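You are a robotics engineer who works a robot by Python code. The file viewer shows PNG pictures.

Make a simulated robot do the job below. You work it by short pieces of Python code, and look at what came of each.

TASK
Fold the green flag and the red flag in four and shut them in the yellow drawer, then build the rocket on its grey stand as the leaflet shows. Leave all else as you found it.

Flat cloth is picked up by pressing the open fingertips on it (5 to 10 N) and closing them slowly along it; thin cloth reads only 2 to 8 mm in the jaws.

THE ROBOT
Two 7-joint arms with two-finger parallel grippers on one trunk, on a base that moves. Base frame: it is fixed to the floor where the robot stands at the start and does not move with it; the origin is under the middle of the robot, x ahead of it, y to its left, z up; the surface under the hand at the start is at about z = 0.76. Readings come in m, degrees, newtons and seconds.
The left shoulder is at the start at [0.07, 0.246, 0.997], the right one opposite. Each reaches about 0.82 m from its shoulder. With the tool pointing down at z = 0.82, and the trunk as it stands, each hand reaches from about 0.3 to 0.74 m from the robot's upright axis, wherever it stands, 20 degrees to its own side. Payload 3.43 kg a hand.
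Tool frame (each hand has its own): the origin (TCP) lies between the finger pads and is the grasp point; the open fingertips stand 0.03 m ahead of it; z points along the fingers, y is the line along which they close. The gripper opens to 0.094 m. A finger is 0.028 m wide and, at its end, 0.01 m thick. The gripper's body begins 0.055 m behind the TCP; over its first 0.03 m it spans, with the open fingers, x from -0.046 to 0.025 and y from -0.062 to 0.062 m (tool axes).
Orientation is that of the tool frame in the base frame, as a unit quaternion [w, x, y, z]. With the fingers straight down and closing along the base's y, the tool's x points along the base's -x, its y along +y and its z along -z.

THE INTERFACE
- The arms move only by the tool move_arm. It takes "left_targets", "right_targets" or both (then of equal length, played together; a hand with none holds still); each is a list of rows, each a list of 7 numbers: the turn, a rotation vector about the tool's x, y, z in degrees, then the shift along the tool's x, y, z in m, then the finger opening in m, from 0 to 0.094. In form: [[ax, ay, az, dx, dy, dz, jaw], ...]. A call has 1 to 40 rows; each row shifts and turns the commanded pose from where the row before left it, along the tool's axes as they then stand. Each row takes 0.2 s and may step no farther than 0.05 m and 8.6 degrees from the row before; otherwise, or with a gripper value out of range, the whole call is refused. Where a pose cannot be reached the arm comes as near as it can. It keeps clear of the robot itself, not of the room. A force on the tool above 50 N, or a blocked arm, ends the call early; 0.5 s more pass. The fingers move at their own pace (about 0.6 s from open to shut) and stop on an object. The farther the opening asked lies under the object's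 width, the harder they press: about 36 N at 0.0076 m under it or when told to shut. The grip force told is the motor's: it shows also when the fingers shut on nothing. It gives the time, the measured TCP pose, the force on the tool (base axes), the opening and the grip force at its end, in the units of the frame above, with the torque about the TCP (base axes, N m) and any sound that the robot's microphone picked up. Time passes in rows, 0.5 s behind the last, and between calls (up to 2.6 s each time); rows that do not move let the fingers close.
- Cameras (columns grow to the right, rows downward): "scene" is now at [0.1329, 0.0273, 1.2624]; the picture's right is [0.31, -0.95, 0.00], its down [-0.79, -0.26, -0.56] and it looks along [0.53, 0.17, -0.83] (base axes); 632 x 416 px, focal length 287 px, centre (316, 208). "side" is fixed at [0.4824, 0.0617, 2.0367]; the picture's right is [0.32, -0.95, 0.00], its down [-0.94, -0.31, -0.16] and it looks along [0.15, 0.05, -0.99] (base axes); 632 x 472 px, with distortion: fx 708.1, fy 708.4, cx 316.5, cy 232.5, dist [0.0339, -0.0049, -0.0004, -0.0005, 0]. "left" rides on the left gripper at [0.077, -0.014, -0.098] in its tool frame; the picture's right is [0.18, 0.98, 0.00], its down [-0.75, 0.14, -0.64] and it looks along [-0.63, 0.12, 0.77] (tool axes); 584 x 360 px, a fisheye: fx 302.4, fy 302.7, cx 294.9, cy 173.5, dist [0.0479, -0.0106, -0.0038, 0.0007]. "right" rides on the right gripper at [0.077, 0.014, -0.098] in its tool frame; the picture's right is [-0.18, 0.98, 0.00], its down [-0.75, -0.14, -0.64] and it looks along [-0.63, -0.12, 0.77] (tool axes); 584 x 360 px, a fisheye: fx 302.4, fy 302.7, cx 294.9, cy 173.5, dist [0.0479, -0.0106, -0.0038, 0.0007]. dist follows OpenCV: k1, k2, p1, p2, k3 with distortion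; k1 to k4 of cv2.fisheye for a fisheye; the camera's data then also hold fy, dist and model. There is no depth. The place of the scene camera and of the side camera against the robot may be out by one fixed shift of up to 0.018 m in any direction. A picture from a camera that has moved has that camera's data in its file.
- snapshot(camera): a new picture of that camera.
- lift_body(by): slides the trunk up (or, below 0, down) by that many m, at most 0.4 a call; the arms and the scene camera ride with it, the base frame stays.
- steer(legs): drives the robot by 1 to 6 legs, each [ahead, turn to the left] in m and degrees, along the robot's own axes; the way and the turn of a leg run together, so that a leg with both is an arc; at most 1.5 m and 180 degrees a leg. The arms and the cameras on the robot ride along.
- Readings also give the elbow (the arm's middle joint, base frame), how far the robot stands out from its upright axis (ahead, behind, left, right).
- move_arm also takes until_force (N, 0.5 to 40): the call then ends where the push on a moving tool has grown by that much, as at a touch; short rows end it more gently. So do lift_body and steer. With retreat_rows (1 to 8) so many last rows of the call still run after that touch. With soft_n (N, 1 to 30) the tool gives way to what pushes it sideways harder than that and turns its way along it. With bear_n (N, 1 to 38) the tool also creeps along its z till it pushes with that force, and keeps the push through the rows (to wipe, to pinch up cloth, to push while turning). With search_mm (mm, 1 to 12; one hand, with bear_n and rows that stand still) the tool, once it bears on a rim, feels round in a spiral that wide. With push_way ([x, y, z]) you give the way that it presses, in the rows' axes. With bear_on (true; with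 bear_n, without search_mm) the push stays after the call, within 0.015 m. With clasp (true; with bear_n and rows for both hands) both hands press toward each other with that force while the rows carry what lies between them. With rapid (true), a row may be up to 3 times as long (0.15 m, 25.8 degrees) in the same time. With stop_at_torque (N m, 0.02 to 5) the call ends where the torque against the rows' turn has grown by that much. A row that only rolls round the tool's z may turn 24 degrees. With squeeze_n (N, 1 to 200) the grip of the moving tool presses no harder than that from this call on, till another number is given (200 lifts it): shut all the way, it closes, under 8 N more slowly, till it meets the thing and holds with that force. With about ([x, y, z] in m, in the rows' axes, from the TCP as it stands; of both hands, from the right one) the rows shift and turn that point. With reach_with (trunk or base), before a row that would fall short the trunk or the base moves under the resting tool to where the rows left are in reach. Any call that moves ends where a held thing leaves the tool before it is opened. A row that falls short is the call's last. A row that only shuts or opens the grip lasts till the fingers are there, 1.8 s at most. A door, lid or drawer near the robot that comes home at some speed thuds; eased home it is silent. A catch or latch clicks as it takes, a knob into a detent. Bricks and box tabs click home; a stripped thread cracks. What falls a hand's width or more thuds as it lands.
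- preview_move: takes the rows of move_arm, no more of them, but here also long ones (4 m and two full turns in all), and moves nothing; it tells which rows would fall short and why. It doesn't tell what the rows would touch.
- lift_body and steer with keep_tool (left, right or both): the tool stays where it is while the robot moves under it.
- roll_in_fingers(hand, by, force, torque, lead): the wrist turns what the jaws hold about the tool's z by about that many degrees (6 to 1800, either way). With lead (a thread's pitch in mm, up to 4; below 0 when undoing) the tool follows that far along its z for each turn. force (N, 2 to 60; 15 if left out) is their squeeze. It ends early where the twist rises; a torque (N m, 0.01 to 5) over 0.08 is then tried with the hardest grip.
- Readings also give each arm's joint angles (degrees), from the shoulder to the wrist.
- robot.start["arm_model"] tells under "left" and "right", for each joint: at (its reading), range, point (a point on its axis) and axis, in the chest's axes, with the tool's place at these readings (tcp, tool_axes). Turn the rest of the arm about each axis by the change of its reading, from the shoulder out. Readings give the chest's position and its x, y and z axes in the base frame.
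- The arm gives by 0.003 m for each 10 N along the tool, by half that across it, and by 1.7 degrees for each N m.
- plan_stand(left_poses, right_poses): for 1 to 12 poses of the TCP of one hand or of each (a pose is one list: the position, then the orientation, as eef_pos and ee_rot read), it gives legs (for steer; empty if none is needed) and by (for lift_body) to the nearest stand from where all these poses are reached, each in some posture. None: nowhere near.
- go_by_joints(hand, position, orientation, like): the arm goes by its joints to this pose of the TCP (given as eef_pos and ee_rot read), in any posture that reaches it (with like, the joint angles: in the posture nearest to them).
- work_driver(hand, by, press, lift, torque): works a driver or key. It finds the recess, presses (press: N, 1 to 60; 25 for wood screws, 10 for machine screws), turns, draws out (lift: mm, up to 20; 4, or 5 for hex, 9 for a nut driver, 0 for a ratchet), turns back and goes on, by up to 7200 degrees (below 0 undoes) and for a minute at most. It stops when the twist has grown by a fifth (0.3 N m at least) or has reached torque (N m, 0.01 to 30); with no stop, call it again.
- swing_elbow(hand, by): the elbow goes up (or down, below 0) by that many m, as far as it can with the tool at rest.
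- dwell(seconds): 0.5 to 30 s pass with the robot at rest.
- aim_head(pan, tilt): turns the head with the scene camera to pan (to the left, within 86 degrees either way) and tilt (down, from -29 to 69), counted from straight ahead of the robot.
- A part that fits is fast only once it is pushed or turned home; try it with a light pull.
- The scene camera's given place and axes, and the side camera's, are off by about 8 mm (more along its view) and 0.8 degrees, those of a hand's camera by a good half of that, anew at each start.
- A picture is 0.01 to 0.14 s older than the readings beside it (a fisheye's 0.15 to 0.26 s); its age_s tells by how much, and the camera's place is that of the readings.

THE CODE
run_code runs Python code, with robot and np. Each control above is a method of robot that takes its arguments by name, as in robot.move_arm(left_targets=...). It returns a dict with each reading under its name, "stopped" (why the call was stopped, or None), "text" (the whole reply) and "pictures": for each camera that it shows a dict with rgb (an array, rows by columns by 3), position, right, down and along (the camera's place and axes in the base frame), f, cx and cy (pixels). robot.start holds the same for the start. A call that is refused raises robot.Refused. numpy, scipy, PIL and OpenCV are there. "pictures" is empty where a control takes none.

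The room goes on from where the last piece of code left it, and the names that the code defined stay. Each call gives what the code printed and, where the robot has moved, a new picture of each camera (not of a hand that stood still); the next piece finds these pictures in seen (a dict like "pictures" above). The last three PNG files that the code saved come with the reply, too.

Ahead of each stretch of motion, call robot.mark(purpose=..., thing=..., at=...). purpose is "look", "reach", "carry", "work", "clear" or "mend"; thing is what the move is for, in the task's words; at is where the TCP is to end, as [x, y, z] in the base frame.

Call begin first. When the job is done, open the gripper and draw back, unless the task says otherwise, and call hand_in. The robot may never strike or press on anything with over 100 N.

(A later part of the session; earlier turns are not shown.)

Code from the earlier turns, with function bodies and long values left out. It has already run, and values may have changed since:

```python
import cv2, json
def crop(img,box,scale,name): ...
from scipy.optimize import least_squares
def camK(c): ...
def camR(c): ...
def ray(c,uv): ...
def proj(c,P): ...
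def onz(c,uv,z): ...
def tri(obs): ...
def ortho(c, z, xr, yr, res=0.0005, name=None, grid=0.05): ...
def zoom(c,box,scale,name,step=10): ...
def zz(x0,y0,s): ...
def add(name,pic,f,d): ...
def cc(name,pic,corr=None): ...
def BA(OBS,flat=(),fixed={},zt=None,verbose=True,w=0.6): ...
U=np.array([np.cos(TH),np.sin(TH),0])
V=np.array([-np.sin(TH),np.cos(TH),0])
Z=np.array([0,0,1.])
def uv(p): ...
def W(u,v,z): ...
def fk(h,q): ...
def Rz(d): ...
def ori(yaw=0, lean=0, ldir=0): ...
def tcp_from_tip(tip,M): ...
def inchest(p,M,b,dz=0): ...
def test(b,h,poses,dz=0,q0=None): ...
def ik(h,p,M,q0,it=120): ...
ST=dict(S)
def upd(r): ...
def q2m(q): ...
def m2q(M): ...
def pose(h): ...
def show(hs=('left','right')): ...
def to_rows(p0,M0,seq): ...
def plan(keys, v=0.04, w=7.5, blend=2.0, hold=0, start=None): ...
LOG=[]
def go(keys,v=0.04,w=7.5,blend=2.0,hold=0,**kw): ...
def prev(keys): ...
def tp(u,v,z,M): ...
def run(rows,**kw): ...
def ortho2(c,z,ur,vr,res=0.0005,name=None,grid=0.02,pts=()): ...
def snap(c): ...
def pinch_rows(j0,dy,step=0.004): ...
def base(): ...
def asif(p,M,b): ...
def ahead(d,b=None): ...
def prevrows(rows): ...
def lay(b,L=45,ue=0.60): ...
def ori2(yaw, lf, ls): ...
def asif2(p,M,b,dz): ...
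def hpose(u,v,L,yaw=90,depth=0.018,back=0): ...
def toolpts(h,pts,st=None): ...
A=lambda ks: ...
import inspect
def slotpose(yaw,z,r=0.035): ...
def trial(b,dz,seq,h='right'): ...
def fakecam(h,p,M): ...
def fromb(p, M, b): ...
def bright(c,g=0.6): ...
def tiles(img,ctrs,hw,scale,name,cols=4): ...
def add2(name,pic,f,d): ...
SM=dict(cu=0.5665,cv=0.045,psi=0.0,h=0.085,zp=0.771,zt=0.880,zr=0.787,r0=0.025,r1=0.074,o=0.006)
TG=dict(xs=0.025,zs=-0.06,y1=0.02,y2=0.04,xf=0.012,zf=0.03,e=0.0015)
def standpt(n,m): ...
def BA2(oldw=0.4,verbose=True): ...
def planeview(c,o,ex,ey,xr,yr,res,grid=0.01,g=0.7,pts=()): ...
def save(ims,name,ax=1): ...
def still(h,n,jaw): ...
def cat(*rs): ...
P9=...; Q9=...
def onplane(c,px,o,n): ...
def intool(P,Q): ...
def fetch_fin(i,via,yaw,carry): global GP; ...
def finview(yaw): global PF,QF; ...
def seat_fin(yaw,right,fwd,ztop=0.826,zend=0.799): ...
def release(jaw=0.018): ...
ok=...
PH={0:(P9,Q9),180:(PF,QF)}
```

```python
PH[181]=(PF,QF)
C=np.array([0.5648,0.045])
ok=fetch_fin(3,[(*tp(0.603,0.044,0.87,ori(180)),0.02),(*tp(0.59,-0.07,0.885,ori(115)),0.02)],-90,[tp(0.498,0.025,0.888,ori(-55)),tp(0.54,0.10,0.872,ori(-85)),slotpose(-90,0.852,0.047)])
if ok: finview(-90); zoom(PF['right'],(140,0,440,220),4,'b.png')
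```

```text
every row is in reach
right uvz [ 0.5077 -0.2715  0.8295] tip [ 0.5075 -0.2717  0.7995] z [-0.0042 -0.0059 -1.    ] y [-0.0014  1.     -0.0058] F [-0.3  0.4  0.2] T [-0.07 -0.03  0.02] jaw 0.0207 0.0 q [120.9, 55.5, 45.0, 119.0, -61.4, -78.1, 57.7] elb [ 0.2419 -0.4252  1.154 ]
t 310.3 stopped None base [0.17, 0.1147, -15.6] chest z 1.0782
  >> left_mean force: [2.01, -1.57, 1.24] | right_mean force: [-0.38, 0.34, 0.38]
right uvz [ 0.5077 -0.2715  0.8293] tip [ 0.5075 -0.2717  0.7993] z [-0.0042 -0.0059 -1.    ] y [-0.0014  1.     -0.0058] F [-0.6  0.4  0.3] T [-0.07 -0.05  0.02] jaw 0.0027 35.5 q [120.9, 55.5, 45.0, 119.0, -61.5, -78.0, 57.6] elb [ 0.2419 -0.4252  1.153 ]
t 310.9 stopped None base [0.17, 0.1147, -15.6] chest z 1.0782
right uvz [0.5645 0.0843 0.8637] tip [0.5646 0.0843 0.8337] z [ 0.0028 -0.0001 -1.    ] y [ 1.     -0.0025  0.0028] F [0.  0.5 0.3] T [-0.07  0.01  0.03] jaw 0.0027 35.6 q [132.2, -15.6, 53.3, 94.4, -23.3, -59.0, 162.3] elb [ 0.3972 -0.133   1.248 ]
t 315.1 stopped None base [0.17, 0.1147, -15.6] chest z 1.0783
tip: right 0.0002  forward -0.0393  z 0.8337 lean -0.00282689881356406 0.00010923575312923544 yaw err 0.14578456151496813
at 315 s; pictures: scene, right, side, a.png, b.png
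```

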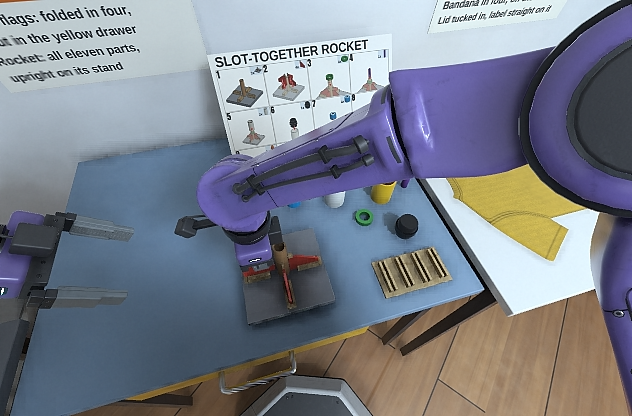

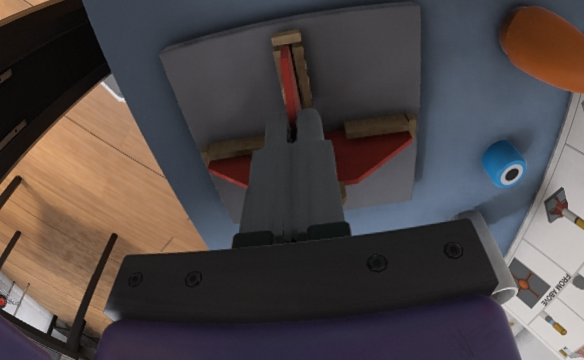

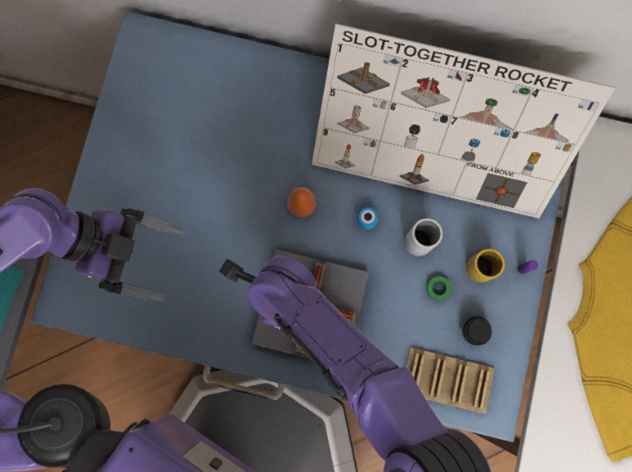

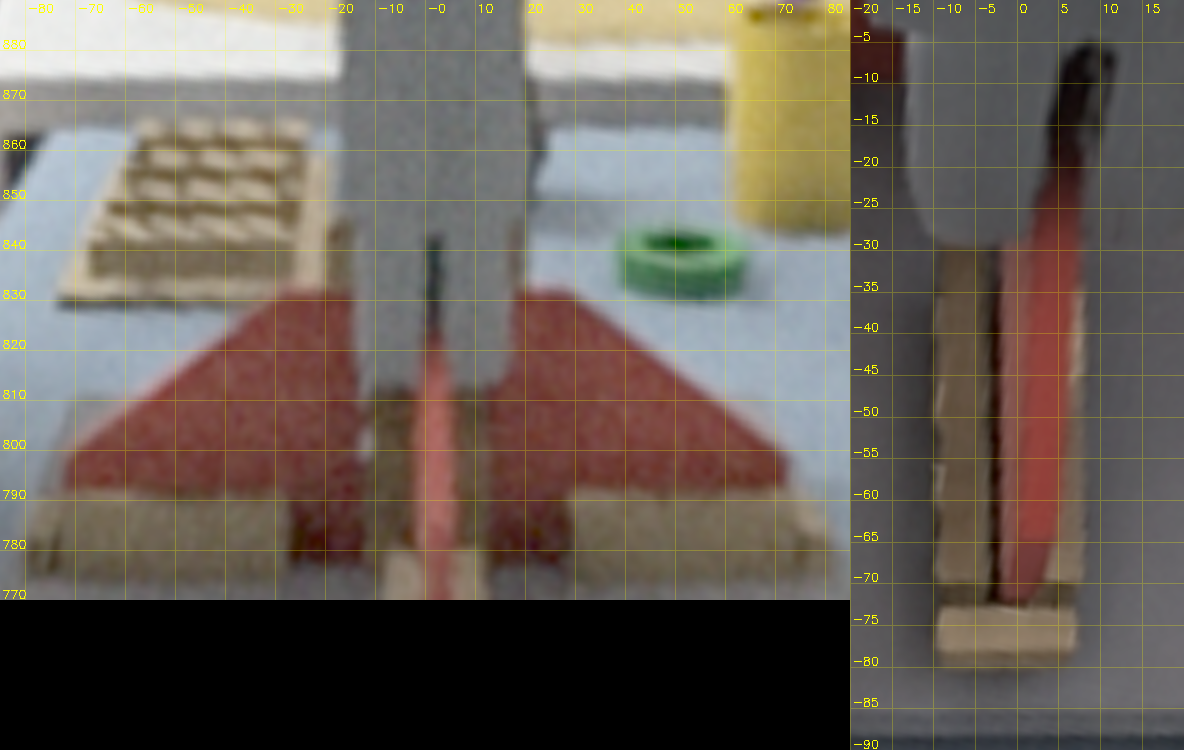

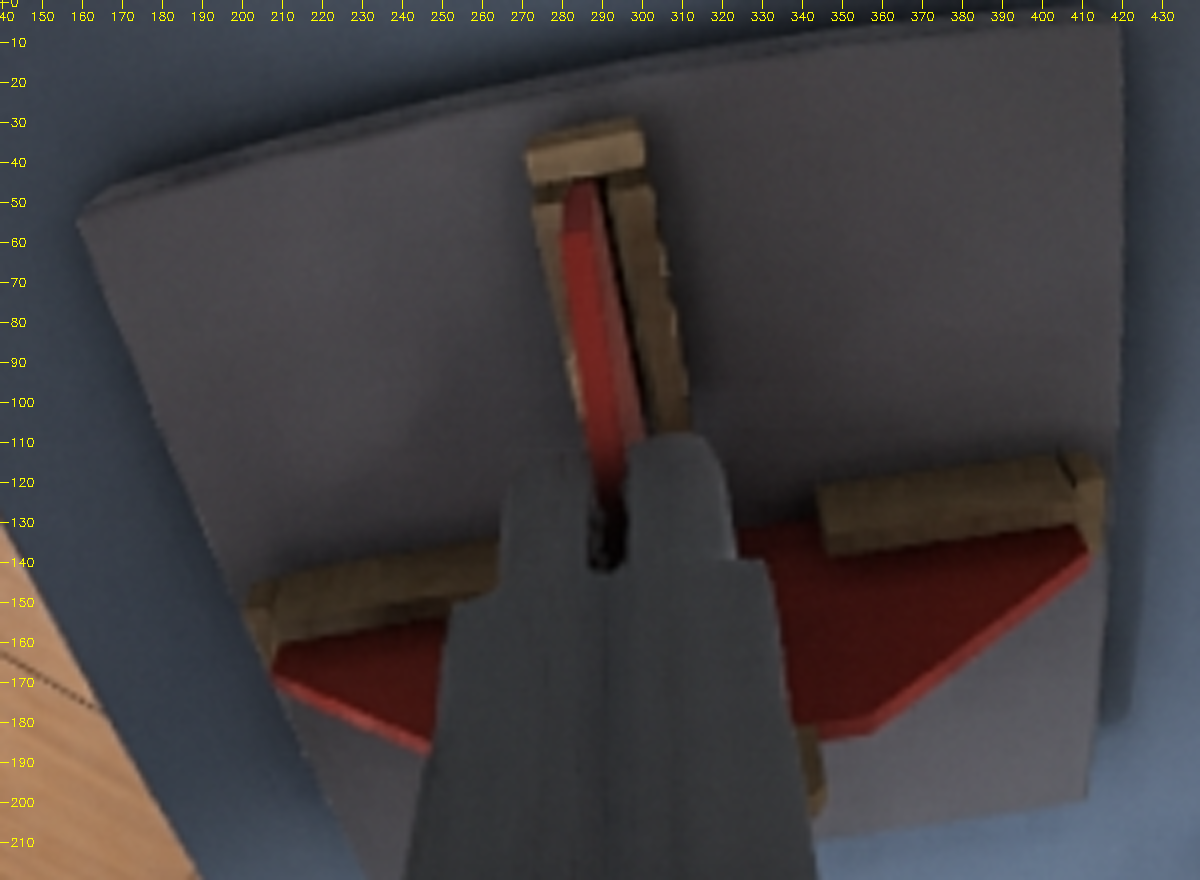

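```python
PH[-90]=(PF,QF)
r=seat_fin(-90,0.0,-0.0343,ztop=0.831,zend=0.806)
```

```text
>> stopped in row 9 (right hand): the force on the tool changed by as much as was asked; the commanded pose now lies on the row's line, as far along as the tool got
STOPPED stopped in row 9 (right hand): the force on the tool changed by as much as was asked; the commanded pose now lies on the row's line, as far along as the tool got
right uvz [0.5653 0.0804 0.8413] tip [0.5653 0.0805 0.8113] z [ 0.0015  0.0014 -1.    ] y [ 1.     -0.0012  0.0015] F [0.6 3.4 0.7] T [-0.02  0.01  0.03] jaw 0.0027 36.1 q [129.6, -16.4, 51.5, 94.3, -26.1, -56.2, 162.1] elb [ 0.4043 -0.1315  1.237 ]
t 317.6 stopped stopped in row 9 (right hand): the force on the tool changed by as much as was asked; the commanded pose now lies on the row's line, as far along as the tool got base [0.17, 0.1147, -15.6] chest z 1.0783
tip: right -0.0005  forward -0.0355  z 0.8113 lean -0.0014660693939036104 -0.0013588366180004852 yaw err 0.0678384488156135
at 318 s; pictures: scene, right, side, a.png
```

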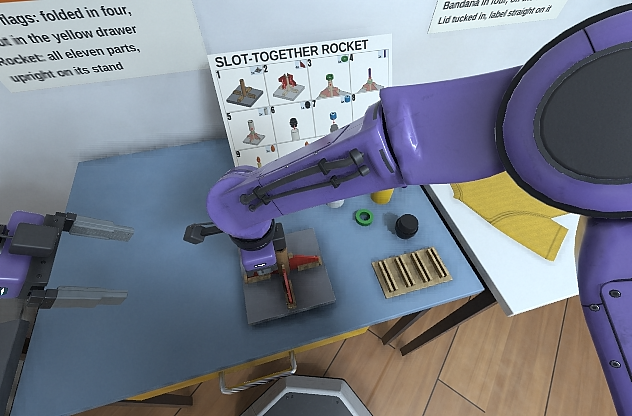

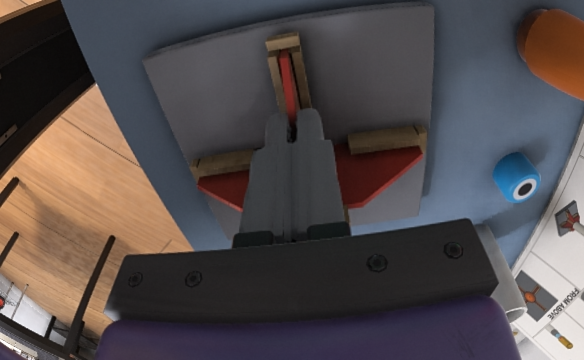

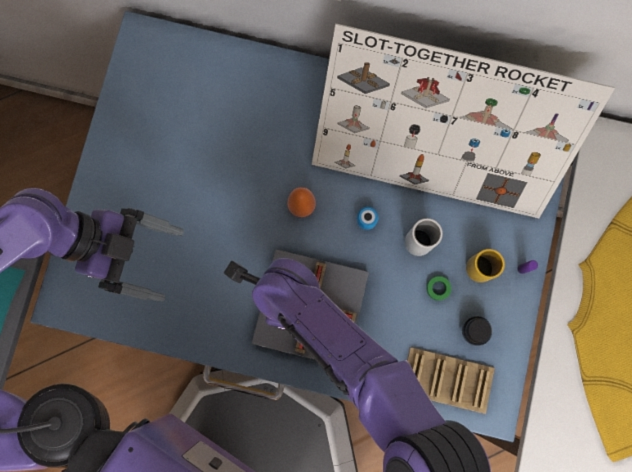

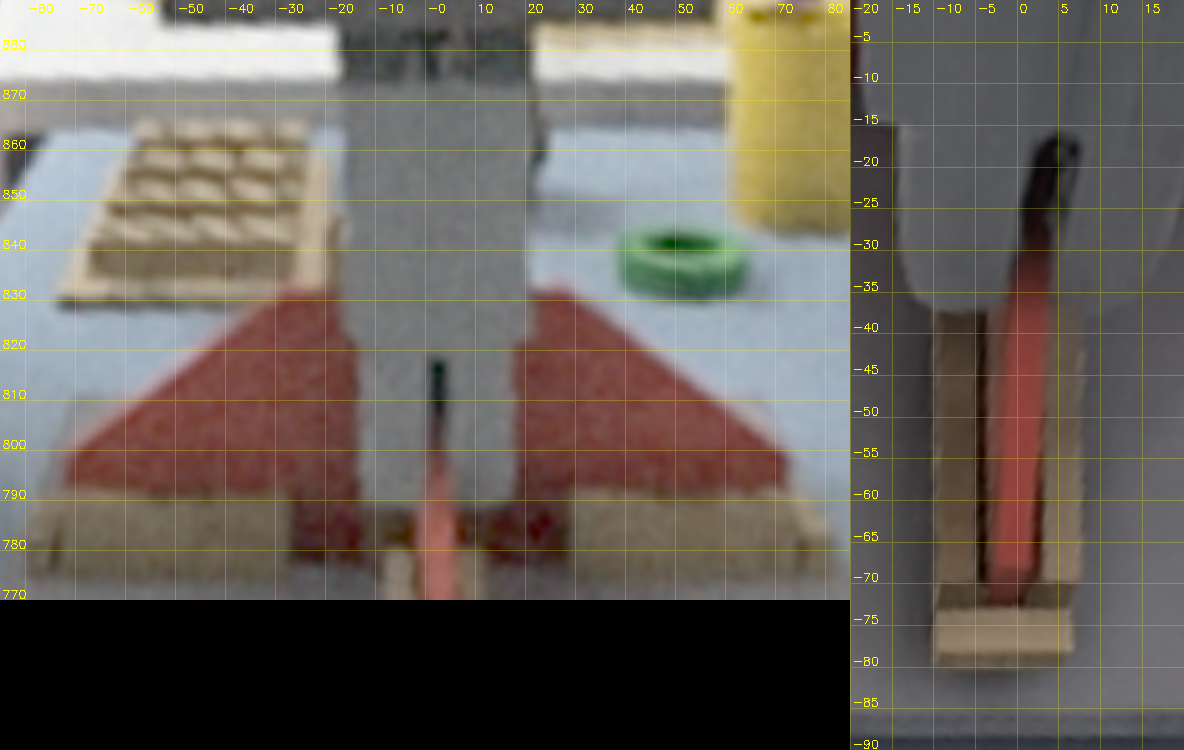

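```python
PH[-91]=(PF,QF)
# find the yaw-90 hover picture in the log
for i,r_ in enumerate(LOG[-16:]):
    if 'right_eef_pos' in r_: print(len(LOG)-16+i,uv(r_['right_eef_pos']),list(r_['pictures'].keys()))
zoom(P9['right'],(140,0,440,220),4,'a.png')
zoom(PH[-91][0]['right'],(130,0,450,230),4,'b.png')
```

```text
72 [0.5304 0.046  0.8378] []
73 [0.5298 0.0466 0.8407] []
74 [ 0.5071 -0.1959  0.8229] []
75 [ 0.5072 -0.1959  0.8227] []
76 [0.5656 0.0061 0.8626] []
77 [0.5643 0.0092 0.8347] []
78 [0.5644 0.0093 0.8345] []
79 [ 0.5079 -0.234   0.8287] []
80 [ 0.508  -0.2339  0.8287] []
81 [0.605  0.0454 0.8627] []
82 [0.5999 0.0448 0.8446] []
83 [0.5997 0.0436 0.8457] []
84 [ 0.5077 -0.2715  0.8295] []
85 [ 0.5077 -0.2715  0.8293] []
86 [0.5645 0.0843 0.8637] []
87 [0.5653 0.0804 0.8413] []
at 318 s; pictures: a.png, b.png
```

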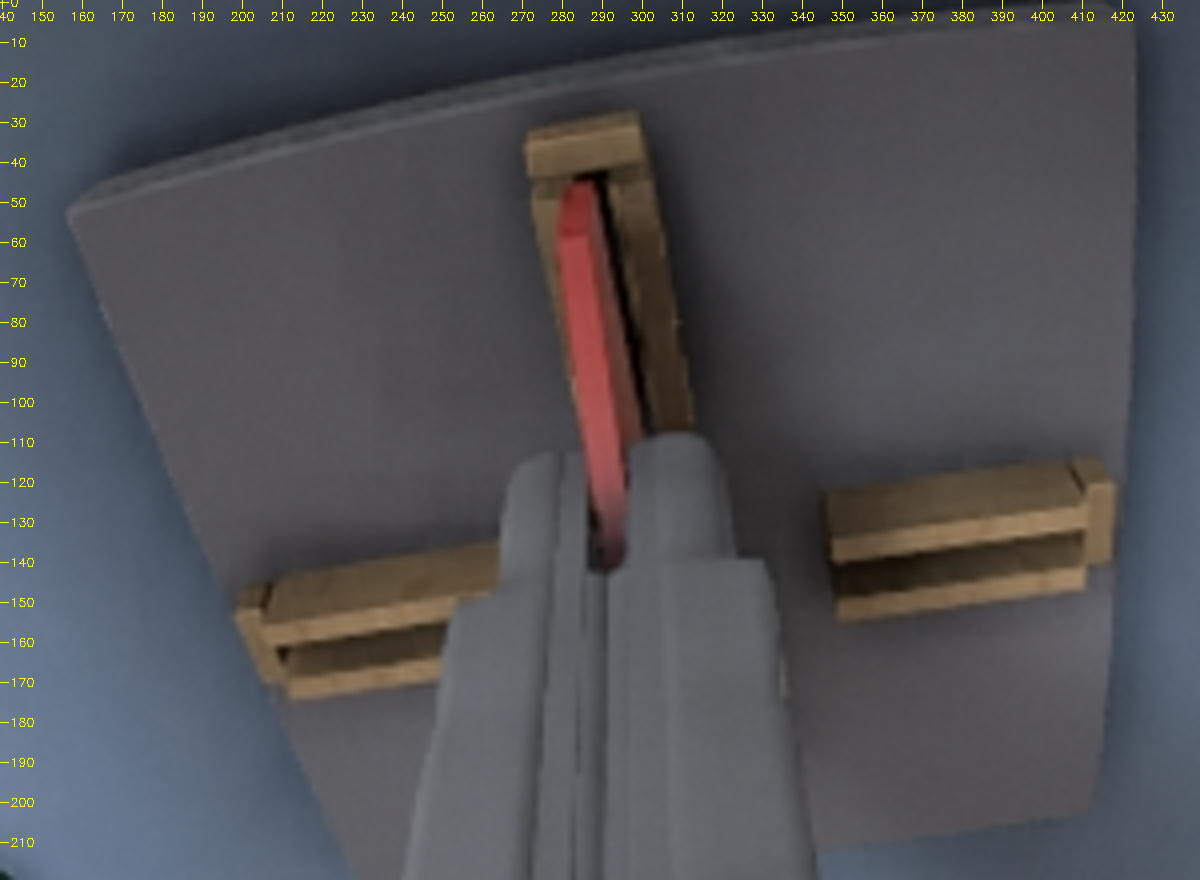

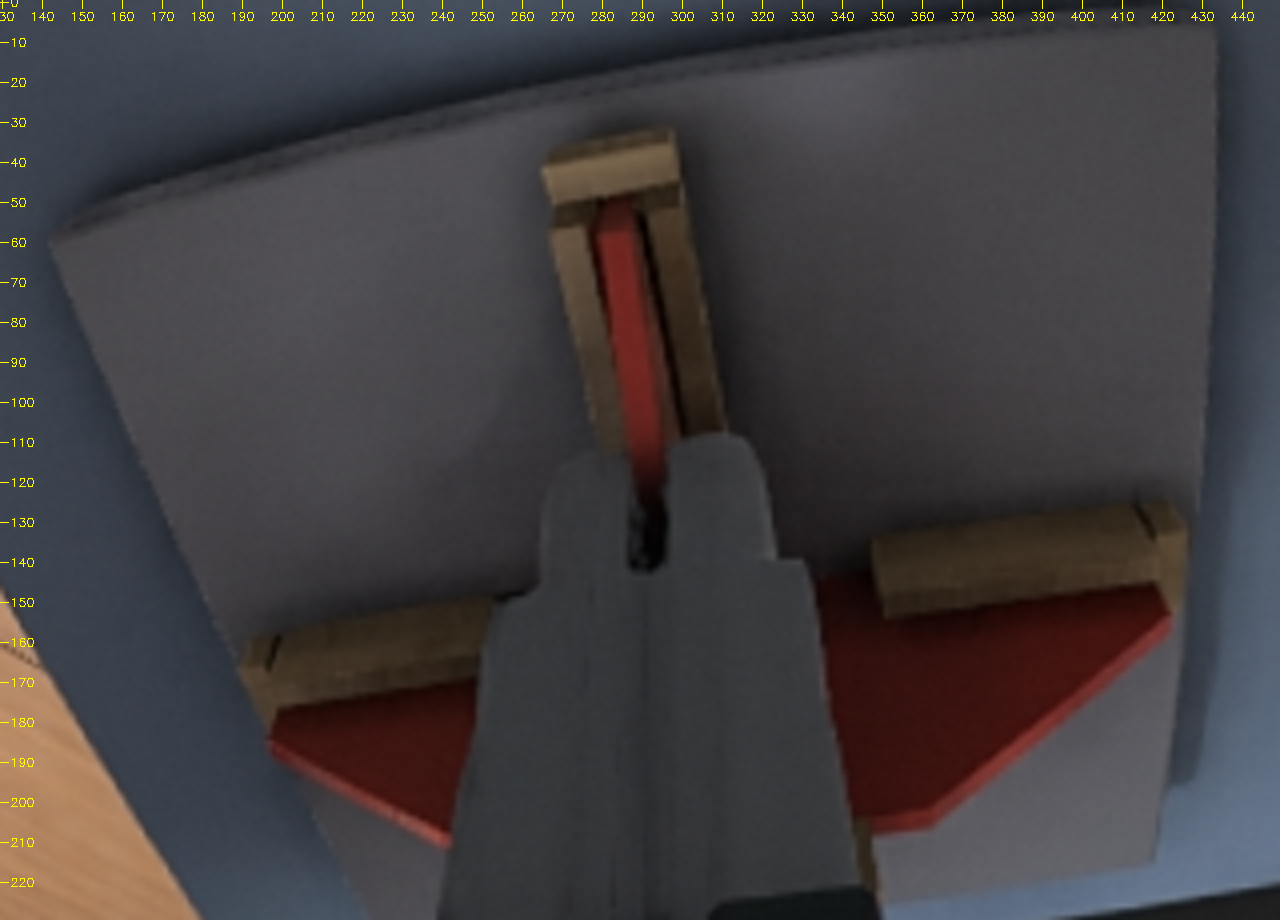

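```python
def campic(h,p,M,ref):
    pic,(p0,M0)=ref; c=dict(pic)
    c['position']=p+M@M0.T@(np.array(pic['position'])-p0)
    for k in ('right','down','along'): c[k]=M@M0.T@np.array(pic[k])
    return c
r76=LOG[76]; pic90=campic('right',np.array(r76['right_eef_pos']),q2m(r76['right_ee_rot']),(P9['right'],Q9))
f=zz(140,0,4)
add2('right',P9['right'],f,{'sFR':(68,213),'sFL':(1134,9),'sBL':(1094,812),'N+o':(634,178),'N-o':(545,200),'L-i':(832,550),'L-o':(1085,517),'L+i':(838,611),'L+o':(1085,577),'R-o':(264,635),'R+o':(288,690)})
add2('right',pic90,f,{'sBR':(82,222),'sFR':(1124,32),'sFL':(1089,808),'R-o':(634,197),'R+o':(547,214),'F-o':(272,634),'F+o':(291,690),'N-i':(830,553),'N-o':(1078,524)})
add2('right',PH[180][0]['right'],f,{'sBL':(82,226),'sBR':(1120,38),'sFR':(1087,805),'F-o':(630,199),'L+o':(270,633),'L-o':(292,690),'R+i':(828,552),'R+o':(1076,523)})
add2('right',PH[-90][0]['right'],f,{'sFL':(76,221),'sBL':(1120,14),'sBR':(1088,797),'L+o':(630,186),'L-o':(545,207),'F+i':(826,545),'F+o':(1074,514)})
add2('right',PH[-91][0]['right'],zz(130,0,4),{'sFL':(49,243),'sBL':(1217,24),'sBR':(1154,860),'L+o':(667,208),'L-o':(569,227),'F+i':(883,606),'F+o':(1156,574)})
src=inspect.getsource(BA2).replace("toolpts(h,[q],TP[h][1])","toolpts(h,[np.array(q)+(np.array([t['ox'],t['oy'],0]) if h=='right' else 0)],TP[h][1])").replace("r.append([(t['zf']","r.append([t['ox']/0.001,t['oy']/0.001,(t['zf']").replace('def BA2','def BA3')
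TG['ox']=0.0; TG['oy']=0.0
exec(src); X2=BA3()
```

```text
side 0.4 rms 0.3 d [-0.  0. -0.] [-0. -0.  0.] []
scene 0.4 rms 0.25 d [2.  0.3 0.4] [-0.03  0.28  0.03] []
left 0.4 rms 0.36 d [-0.2  0.1  0.9] [0.02 0.06 0.  ] []
right 0.4 rms 0.4 d [-0.   0.6  0.2] [ 0.01 -0.   -0.01] []
right 1.0 rms 0.33 d [ 0.2 -0.5 -0.4] [0.06 0.08 0.01] []
left 1.0 rms 0.58 d [-0.6  0.2 -0.2] [-0.07 -0.13 -0.02] [('F+o', [0.1, 1.5]), ('sFL', [-0.5, -1.3]), ('sBR', [2.1, 0.7])]
scene 1.0 rms 0.23 d [-0.2 -0.  -0. ] [ 0.01 -0.04 -0.  ] []
side 1.0 rms 0.35 d [ 0. -0.  0.] [ 0.  0. -0.] []
right 1.0 rms 0.23 d [-0.   0.4  0. ] [-0.02 -0.   -0.08] []
right 1.0 rms 0.63 d [-0.4  0.3  0.7] [-0.02 -0.05 -0.05] [('sFL', [-0.5, 2.0]), ('N+o', [-0.3, 1.3])]
right 1.0 rms 0.56 d [ 0.6 -0.2 -0.3] [ 0.01  0.01 -0.02] []
right 1.0 rms 0.63 d [-0.5 -0.1 -0.9] [ 0.01 -0.08 -0.01] []
right 1.0 rms 0.82 d [ 0.3 -0.2  0.2] [-0.01 -0.01  0.09] [('sBL', [-0.6, 2.0]), ('F+o', [1.2, -1.0])]
right 1.0 rms 0.69 d [-0.4 -0.3  0.4] [-0.02  0.01 -0.02] [('F+o', [1.4, -1.7])]
  tool right f 1 0.0258 [0.8 0.2]
  tool right f 1 0.094 [-0.1  0.8]
  tool left f 1 0.0924 [ 0.9 -0.3]
scene [ 7.6 -3.3 16. ] [0.23 1.13 0.16] sd [2.4 2.3 1.8]
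side [ 5.1 -4.2 21.9] [0.46 0.36 0.63] sd [4.8 5.1 3.2]
left [-2.7  0.4 -2.6] [-0.6  -0.16 -0.18] sd [0.4 1.1 0.9]
right [-0.4 -3.5 -6.2] [-0.35 -0.05 -0.21] sd [0.4 0.7 0.9]
{'cu': 0.565, 'cv': 0.0447, 'psi': -0.0001, 'h': 0.0844, 'zp': 0.7759, 'zt': 0.8819, 'zr': 0.7925, 'r0': 0.0279, 'r1': 0.0723, 'o': 0.0062} sd [0.3 0.3 1.7 0.2 1.  1.1 1.  0.1 0.2 0.1]
{'xs': 0.0245, 'zs': -0.064, 'y1': 0.0218, 'y2': 0.0397, 'xf': 0.0139, 'zf': 0.0301, 'e': 0.0012, 'ox': 0.0012, 'oy': -0.0004}
{'black': [0.5919987261963694, -0.24245104236113788, 0.8067989507986333], 'dBL': [0.43234868310079855, 0.3742100096137895, 0.6359315959198639], 'eye': [0.7430243184339054, -0.016831600359651762, 0.7874653753380656], 'f1a': [0.46986962655490644, -0.15820259198260261, 0.7846803723126445], 'f1b': [0.5160923346900461, -0.15852565059623125, 0.8161123520807965], 'f1c': [0.5213487812517621, -0.15852825788625285, 0.8208274684560981], 'f1d': [0.5299559355939741, -0.15846901252757029, 0.8343916996969071], 'f2a': [0.46961996172980247, -0.19601167057643393, 0.7866544011811549], 'f2b': [0.5131426255983783, -0.1961133513544437, 0.8213372283807507], 'f2c': [0.521708566069082, -0.19666226503425177, 0.8202204145530956], 'f3a': [0.47012834089826555, -0.23450799562522956, 0.7861426138962099], 'f3b': [0.5133861820760086, -0.23426560380167963, 0.8207071251131521], 'f3c': [0.521692443263281, -0.2345580647179265, 0.8203789490808593], 'f3d': [0.5297013636609925, -0.2347674643955256, 0.834668607815618], 'gBL': [0.7039086163641538, 0.4978058162879204, 0.75938937353866], 'gBR': [0.7024712088533618, 0.15787575080358038, 0.759513437365123], 'gFL': [0.44071733743221825, 0.5059910618706722, 0.7593672816254378], 'gFLw': [0.44237215070389085, 0.47853971938290374, 0.7593991151503394], 'gFR': [0.44064291732953165, 0.16616024380840058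, 0.75931142457688], 'gHb': [0.5497113783895622, 0.19050239159349025, 0.7594699550285536], 'gHt': [0.5921044626516213, 0.1882690321441261, 0.7596683520356917], 'gL': [0.5578634601499386, 0.43965114154654344, 0.7593799056617941], 'hL': [0.395605238573283, 0.20206924428312256, 0.6834772536113379], 'hR': [0.39588664849527383, 0.06720383748351955, 0.6837584389950954], 'kBL': [0.5396404950170436, -0.14067485801349378, 0.7640267926580626], 'kFL': [0.45994865295432674, -0.14046661376679248, 0.764454606391069], 'kFR': [0.4596358795143222, -0.2894927021895389, 0.7650640829103561], 'rBL': [0.9947196022289447, 0.49738546790249344, 0.7593619302450311], 'rBR': [0.9920686740776483, 0.15698745446907164, 0.7592799695485767], 'rFL': [0.7307471944792043, 0.5064454242735775, 0.7594887268366026], 'rFR': [0.7312209476859447, 0.16552771614619402, 0.75932102829272], 'ring': [0.6508403667661483, -0.16674009260794198, 0.7720490987884144], 'rod': [0.7209343607350168, -0.30488152381546973, 0.8260213254942186], 'tBL': [1.0233232609565508, 0.5151958624488703, 0.7591460137990284], 'tFL': [0.42606563697378586, 0.5156902474990498, 0.7589527559772787], 'tFR': [0.4247673077798969, -0.3452635022684659, 0.7591807244080506], 'tab1': [0.5251615715794251, -0.15719683731474055, 0.8361716069029212], 'tab2': [0.5259056126139205, -0.19530880647532026, 0.8363711264047738], 'tab3': [0.5254548505456812, -0.23311502316582886, 0.8359080371049098], 'tab4': [0.5258005367195617, -0.27143173563126277, 0.8357880343590899], 'white': [0.7255534884484425, -0.1157245553559203, 0.8577498959361414], 'yel': [0.70468481440859, -0.23201843421459795, 0.8290846898310985]}
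at 318 s; pictures: none, as the robot has not moved
```

```python
C=np.array([SM['cu'],SM['cv']])
RG=np.array([0.6508,-0.1667]); M=ori(22)
keys={'right':[(*tp(0.5653,0.083,0.875,ori(-90)),0.02),(*tp(0.57,0.065,0.915,ori(-75)),0.025),(*tp(0.64,-0.15,0.885,ori(15)),0.056),(*tp(*RG,0.85,M),0.056),(*tp(*RG,0.80,M),0.056)]}
t=prev(keys); print(t)
if 'every row' in t:
    robot.mark(purpose='clear',thing='red fin',at=list(keys['right'][1][0])); release()
    robot.mark(purpose='reach',thing='green ring',at=list(tp(*RG,0.763,M)[0]))
    r=go(keys,v=[0.025,0.035,0.045,0.03,0.02],w=8,blend=1.5,hold=1); show(['right'])
    PR={c:snap(c) for c in ('left','right','scene')}; QR=pose('right')
    cr=cc('right',PR['right'])
    save([planeview(cr,W(*RG,0.772),-V,U,(-0.035,0.035),(-0.035,0.035),0.0001,grid=0.005),planeview(cc('left',PR['left']),W(C[0],C[1],0),U,Z,(-0.085,0.085),(0.77,0.89),0.00025,g=0.5)],'a.png')
    zoom(PR['scene'],(225,220,345,330),8,'b.png')
```

```text
every row is in reach
  >> left_mean force: [2.1, -0.72, 1.39] | right_mean force: [-0.09, 1.4, 0.45]
right uvz [ 0.6512 -0.1665  0.83  ] tip [ 0.6511 -0.1664  0.8   ] z [-0.0046  0.0033 -1.    ] y [-0.3757  0.9267  0.0048] F [-0.2 -0.2  0.4] T [ 0.02 -0.02  0.03] jaw 0.0558 0.1 q [100.0, 25.8, 67.5, 87.1, -54.1, -86.5, 41.1] elb [ 0.3815 -0.3424  1.115 ]
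t 322.8 stopped None base [0.17, 0.1147, -15.6] chest z 1.0788
at 323 s; pictures: scene, right, side, a.png, b.png
```

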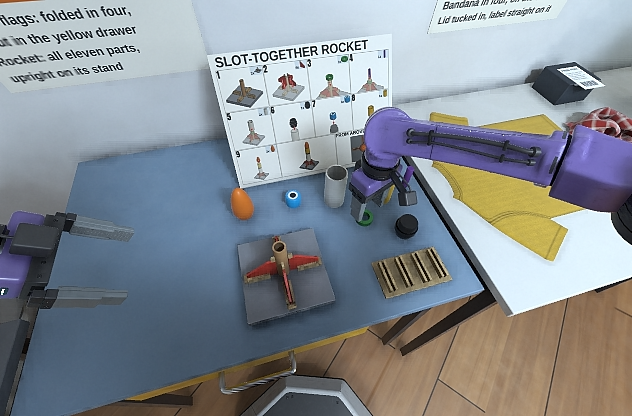

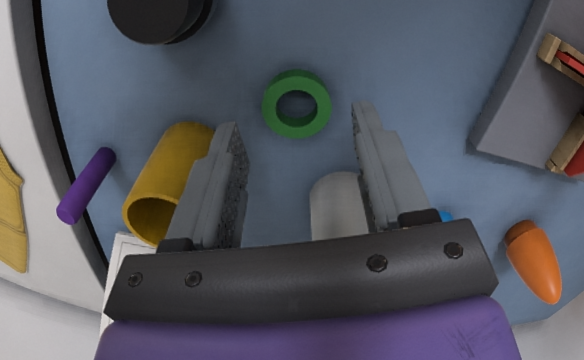

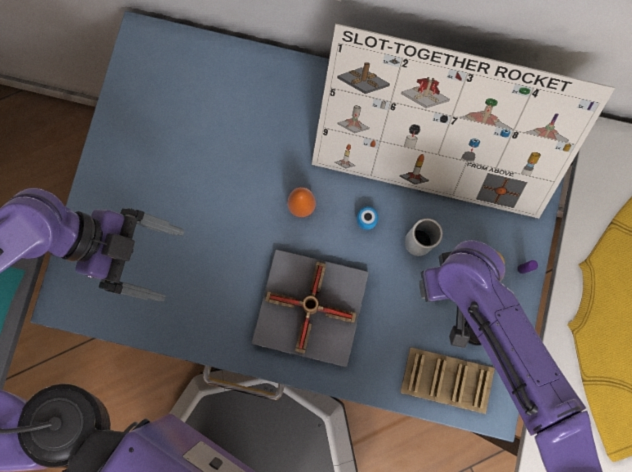

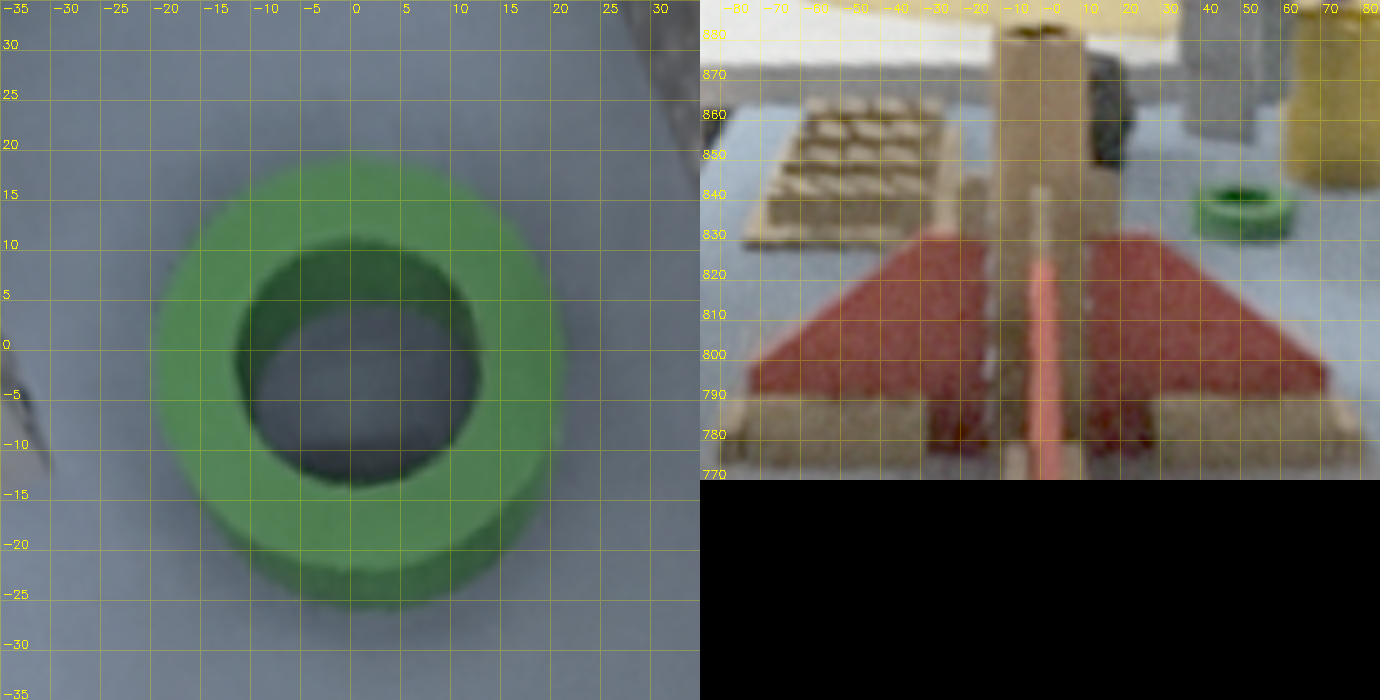

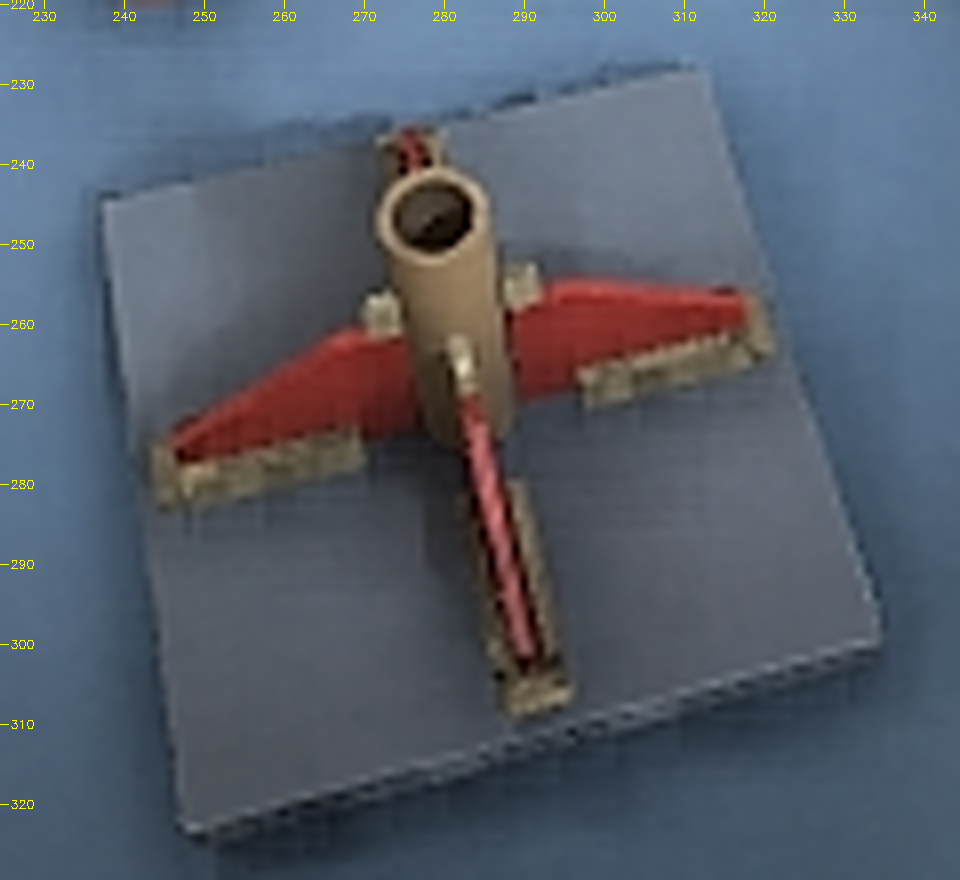

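```python
RG=np.array([0.6496,-0.1675]); M=ori(22)
r=go({'right':[(*tp(*RG,0.7635,M),0.054)]},v=0.012,blend=1.2,hold=1); show(['right'])
r=run(still('right',1,0.0)); show(['right']); GP=pose('right')
def hv(z,du=0,dv=0,yaw=0): return tp(C[0]+du,C[1]+dv,z,ori(yaw))
def cview(zc,zl=None,zr=None,name='a.png',half=0.035):
    global PC,QC
    PC={c:snap(c) for c in ('left','right')}; QC=pose('right'); cr=cc('right',PC['right']); cl=cc('left',PC['left'])
    ims=[planeview(cr,W(C[0],C[1],z),-V,U,(-half,half),(-half-0.02,half),half/260,grid=0.005) for z in ([zc] if zr is None else [zc,zr])]
    zl=zl or (zc-0.05,zc+0.045)
    ims.append(planeview(cl,W(C[0],C[1],0),U,Z,(-half,half),zl,half/220,grid=0.005,g=0.5))
    save(ims,name); d=uv(QC[0]+0.03*QC[1][:,2])-[C[0],C[1],0]
    print('tip du %.4f dv %.4f z %.4f'%tuple(d),'axis',uv(QC[1][:,2]))
if 0.036<ST['right_opening']<0.044:
    robot.mark(purpose='carry',thing='green ring',at=list(hv(0.85)[0]))
    r=go({'right':[(*tp(*RG,0.83,M),0),(*tp(0.625,-0.12,0.90,ori(15)),0),(*hv(0.92,0.003,-0.01),0),(*hv(0.899),0)]},v=[0.025,0.04,0.04,0.012],hold=1); show(['right'])
    cview(0.882,zr=0.899+0.0085)
```

```text
right uvz [ 0.6498 -0.1677  0.794 ] tip [ 0.6499 -0.1677  0.764 ] z [ 0.002   0.0003 -1.    ] y [-0.3757  0.9267 -0.0005] F [0.  0.4 0.6] T [-0.07  0.01  0.  ] jaw 0.0558 0.0 q [97.1, 25.1, 65.3, 86.3, -58.5, -81.5, 39.7] elb [ 0.3856 -0.3407  1.1   ]
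t 324.3 stopped None base [0.17, 0.1147, -15.6] chest z 1.0788
  >> left_mean force: [1.99, -0.92, 1.29] | right_mean force: [-0.18, 0.26, 0.64]
right uvz [ 0.6499 -0.1675  0.7936] tip [ 0.65   -0.1675  0.7636] z [ 0.002   0.0003 -1.    ] y [-0.3757  0.9267 -0.0005] F [-0.1  0.1  0.8] T [-0.03 -0.01 -0.01] jaw 0.0402 36.5 q [97.0, 25.0, 65.3, 86.2, -58.5, -81.4, 39.7] elb [ 0.3857 -0.3397  1.1   ]
t 325.4 stopped None base [0.17, 0.1147, -15.6] chest z 1.0788
right uvz [0.5642 0.045  0.9289] tip [0.5644 0.045  0.8989] z [ 0.0039 -0.0021 -1.    ] y [ 0.0007  1.     -0.0021] F [ 0.1 -0.   0.5] T [0.   0.02 0.01] jaw 0.0402 35.8 q [120.7, 3.8, 70.2, 99.2, -36.9, -83.3, 88.9] elb [ 0.4047 -0.2339  1.218 ]
t 328.5 stopped None base [0.17, 0.1147, -15.6] chest z 1.0785
tip du -0.0007 dv 0.0002 z 0.8989 axis [ 0.0039 -0.0021 -1.    ]
at 329 s; pictures: scene, right, side, a.png
```

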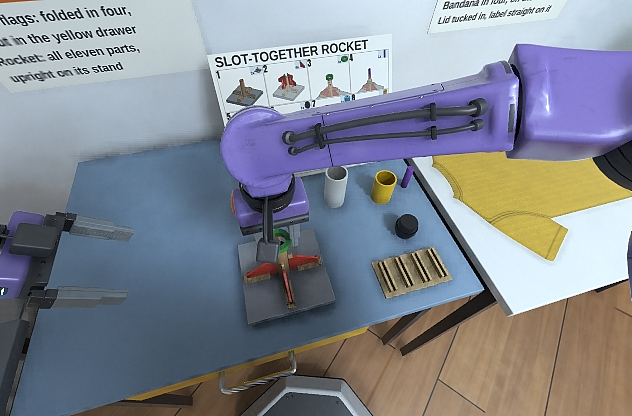

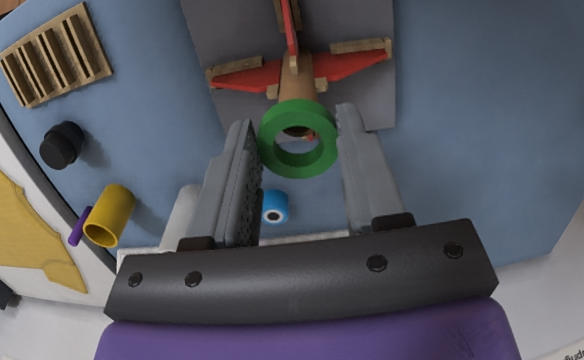

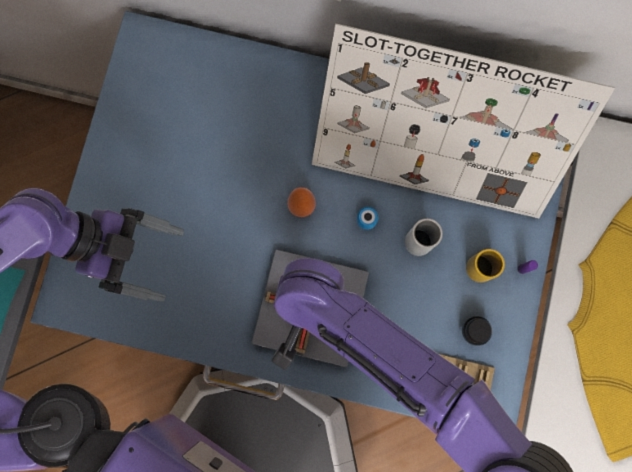

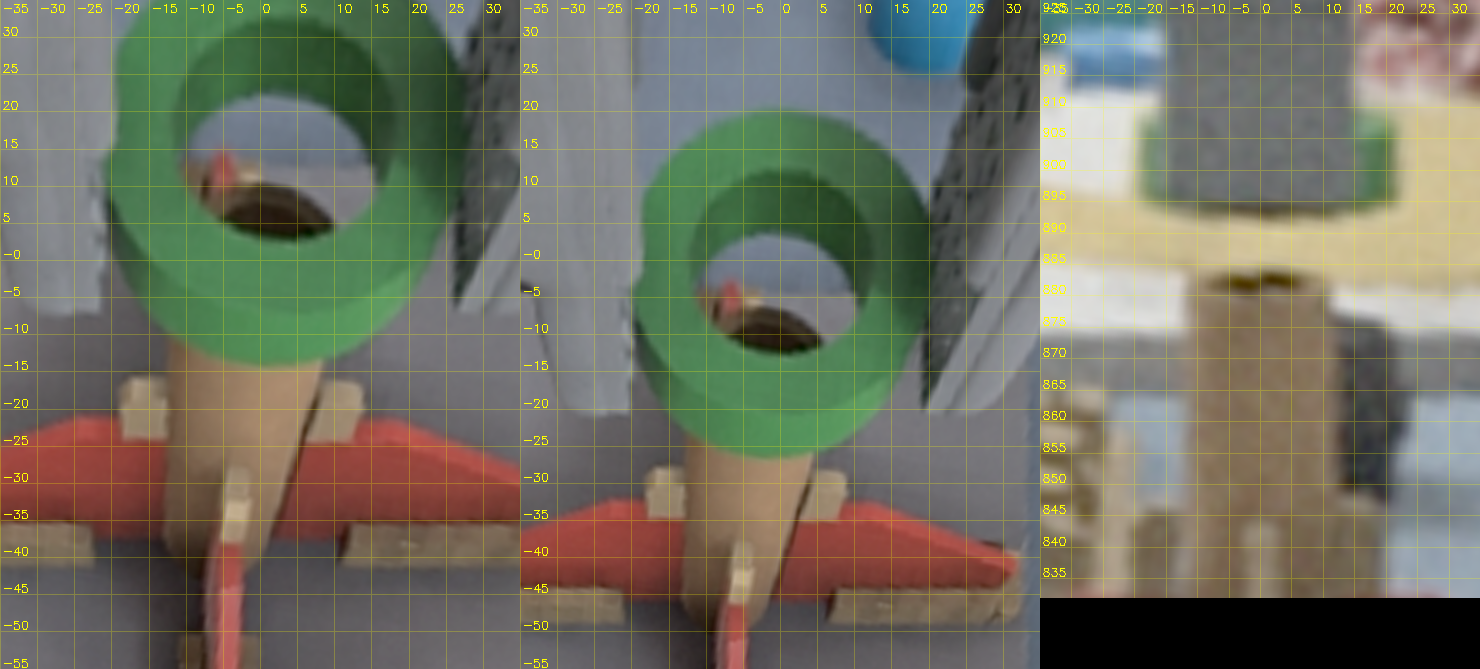

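```python
from scipy.ndimage import map_coordinates, gaussian_filter1d
def cylpts(c,cen,parts,rad,tilt=(0,0),z0=0):
    # returns 3D sample points; cen=(u,v); parts: ('rim',z,rkey,a0,a1) angle 0 = away from camera, +90 = to the camera's left ; ('sil',z0,z1,rkey,side)
    out=[]; cp=uv(np.array(c['position'])); 
    for p in parts:
        if p[0]=='rim':
            _,z,k,a0,a1=p; r=rad[k]; d=np.array(cen)-cp[:2]; a=np.arctan2(d[1],d[0])+np.radians(np.linspace(a0,a1,max(3,int(abs(a1-a0)/6))))
            P=np.c_[cen[0]+r*np.cos(a),cen[1]+r*np.sin(a),np.full(len(a),z)+rad.get('dz',0)]
        else:
            _,za,zb,k,s=p; r=rad[k]; d=np.array(cen)-cp[:2]; D=np.linalg.norm(d); a=np.arctan2(d[1],d[0])+s*(np.pi/2+np.arcsin(r/D))
            zs=np.linspace(za,zb,max(4,int(abs(zb-za)/0.002))); P=np.c_[np.full(len(zs),cen[0]+r*np.cos(a)),np.full(len(zs),cen[1]+r*np.sin(a)),zs]
        P[:,0]+=tilt[0]*(P[:,2]-z0); P[:,1]+=tilt[1]*(P[:,2]-z0)
        out.append(P[:,:1]*U+P[:,1:2]*V+P[:,2:]*Z)
    return out
def fitcyl(c,cen,parts,rad,free=(),win=2.5,fix=None,draw=None,tilt=(0,0),z0=0,ftilt=False,label=''):
    img=c['rgb'].astype(float); img=255*(img/255)**0.8; rad=dict(rad); x=np.r_[cen,[rad[k] for k in free],tilt if ftilt else []]; x00=x.copy()
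    def model(x):
        rd=dict(rad); rd.update(zip(free,x[2:2+len(free)])); return [proj(c,P) for P in cylpts(c,x[:2],parts,rd,x[-2:] if ftilt else tilt,z0)]
    for it,w in enumerate([win,win*0.7,1.3]):
        L=model(x); E=[];Nn=[];Wt=[]
        for p in L:
            t=np.gradient(p,axis=0); t/=np.linalg.norm(t,axis=1)[:,None]+1e-12; n=np.c_[-t[:,1],t[:,0]]; s=np.arange(-w-1,w+1.01,0.1)
            prof=0
            for o in (-1,0,1):
                q=p[:,None,:]+n[:,None,:]*s[None,:,None]+t[:,None,:]*o
                prof=prof+np.stack([map_coordinates(img[...,k],[q[...,1],q[...,0]],order=3,mode='nearest') for k in range(3)],-1)
            g=np.linalg.norm(gaussian_filter1d(prof,4,axis=1,order=1),axis=2); g[:,np.abs(s)>w]=0; j=g.argmax(1)
            E.append(p+n*s[j][:,None]); Nn.append(n); Wt.append(np.minimum(1,g.max(1)/2.0)*(np.abs(s[j])<w-0.15))
        E,Nn,Wt=np.vstack(E),np.vstack(Nn),np.concatenate(Wt)
        def f(x):
            r=((np.vstack(model(x))-E)*Nn).sum(1)*Wt
            pr=(x-x00)/np.r_[[1e-5 if fix=='u' else 0.01,1e-5 if fix=='v' else 0.01],[0.01]*len(free),[0.1,0.1] if ftilt else []]*0.3
            return np.r_[r,pr]
        s_=least_squares(f,x,x_scale=0.001,loss='soft_l1',f_scale=0.4); x=s_.x
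    res=((np.vstack(model(x))-E)*Nn).sum(1)
    print(label,'u %.4f v %.4f'%tuple(x[:2]),'(rel C %.2f %.2f mm)'%tuple((x[:2]-C)*1000),{k:round(v*1000,2) for k,v in zip(free,x[2:])},('tilt',np.degrees(x[-2:]).round(2)) if ftilt else '','rms %.2f'%np.sqrt(np.average(res**2,weights=Wt+1e-6)))
    if draw is not None: draw.append((model(x),E))
    return x
def overlay(c,draw,box,scale,g=0.7):
    x0,y0,x1,y1=box; im=cv2.resize(bright(c,g)[y0:y1,x0:x1],None,fx=scale,fy=scale,interpolation=cv2.INTER_CUBIC).copy()
    for L,E in draw:
        for p in L: cv2.polylines(im,[np.int32(((p-[x0,y0]+0.5)*scale-0.5)*16)],False,(255,255,0),1,cv2.LINE_AA,4)
        for e in E: cv2.circle(im,tuple(np.int32((e-[x0,y0]+0.5)*scale)),1,(255,0,255),-1)
    return im
cr=cc('right',PC['right']); cl=cc('left',PC['left']); d1=[];d2=[]; zt_=0.9074
fitcyl(cr,C,[('rim',zt_,'i',0,360),('rim',zt_,'o',-60,60),('rim',zt_-0.012,'o',130,230),('rim',zt_-0.012,'i',-45,45)],dict(i=0.0124,o=0.0205,dz=0),free=('i','o','dz'),draw=d1,label='ring R')
fitcyl(cr,C,[('rim',0.882,'i',-40,40),('sil',0.851,0.863,'o',1),('sil',0.851,0.863,'o',-1),('sil',0.79,0.82,'o',1),('sil',0.79,0.82,'o',-1)],dict(i=0.0095,o=0.012),free=('o',),draw=d1,label='tube R')
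fitcyl(cl,C,[('sil',0.898,0.906,'o',1),('sil',0.898,0.906,'o',-1)],dict(o=0.0205),free=('o',),fix='v',draw=d2,label='ring L')
fitcyl(cl,C,[('sil',0.85,0.88,'o',1),('sil',0.85,0.88,'o',-1)],dict(o=0.012),free=('o',),fix='v',draw=d2,label='tube L')
save([overlay(cr,d1,(245,40,350,190),6),overlay(cl,d2,(245,90,310,160),10)],'a.png')
```

```text
ring R u 0.5666 v 0.0442 (rel C 1.58 -0.50 mm) {'i': np.float64(12.73), 'o': np.float64(21.14), 'dz': np.float64(-2.59)}  rms 0.25
tube R u 0.5661 v 0.0444 (rel C 1.11 -0.38 mm) {'o': np.float64(12.33)}  rms 0.31
ring L u 0.5661 v 0.0447 (rel C 1.07 0.00 mm) {'o': np.float64(20.52)}  rms 0.10
tube L u 0.5651 v 0.0447 (rel C 0.09 0.00 mm) {'o': np.float64(11.93)}  rms 0.34
at 329 s; pictures: a.png
```

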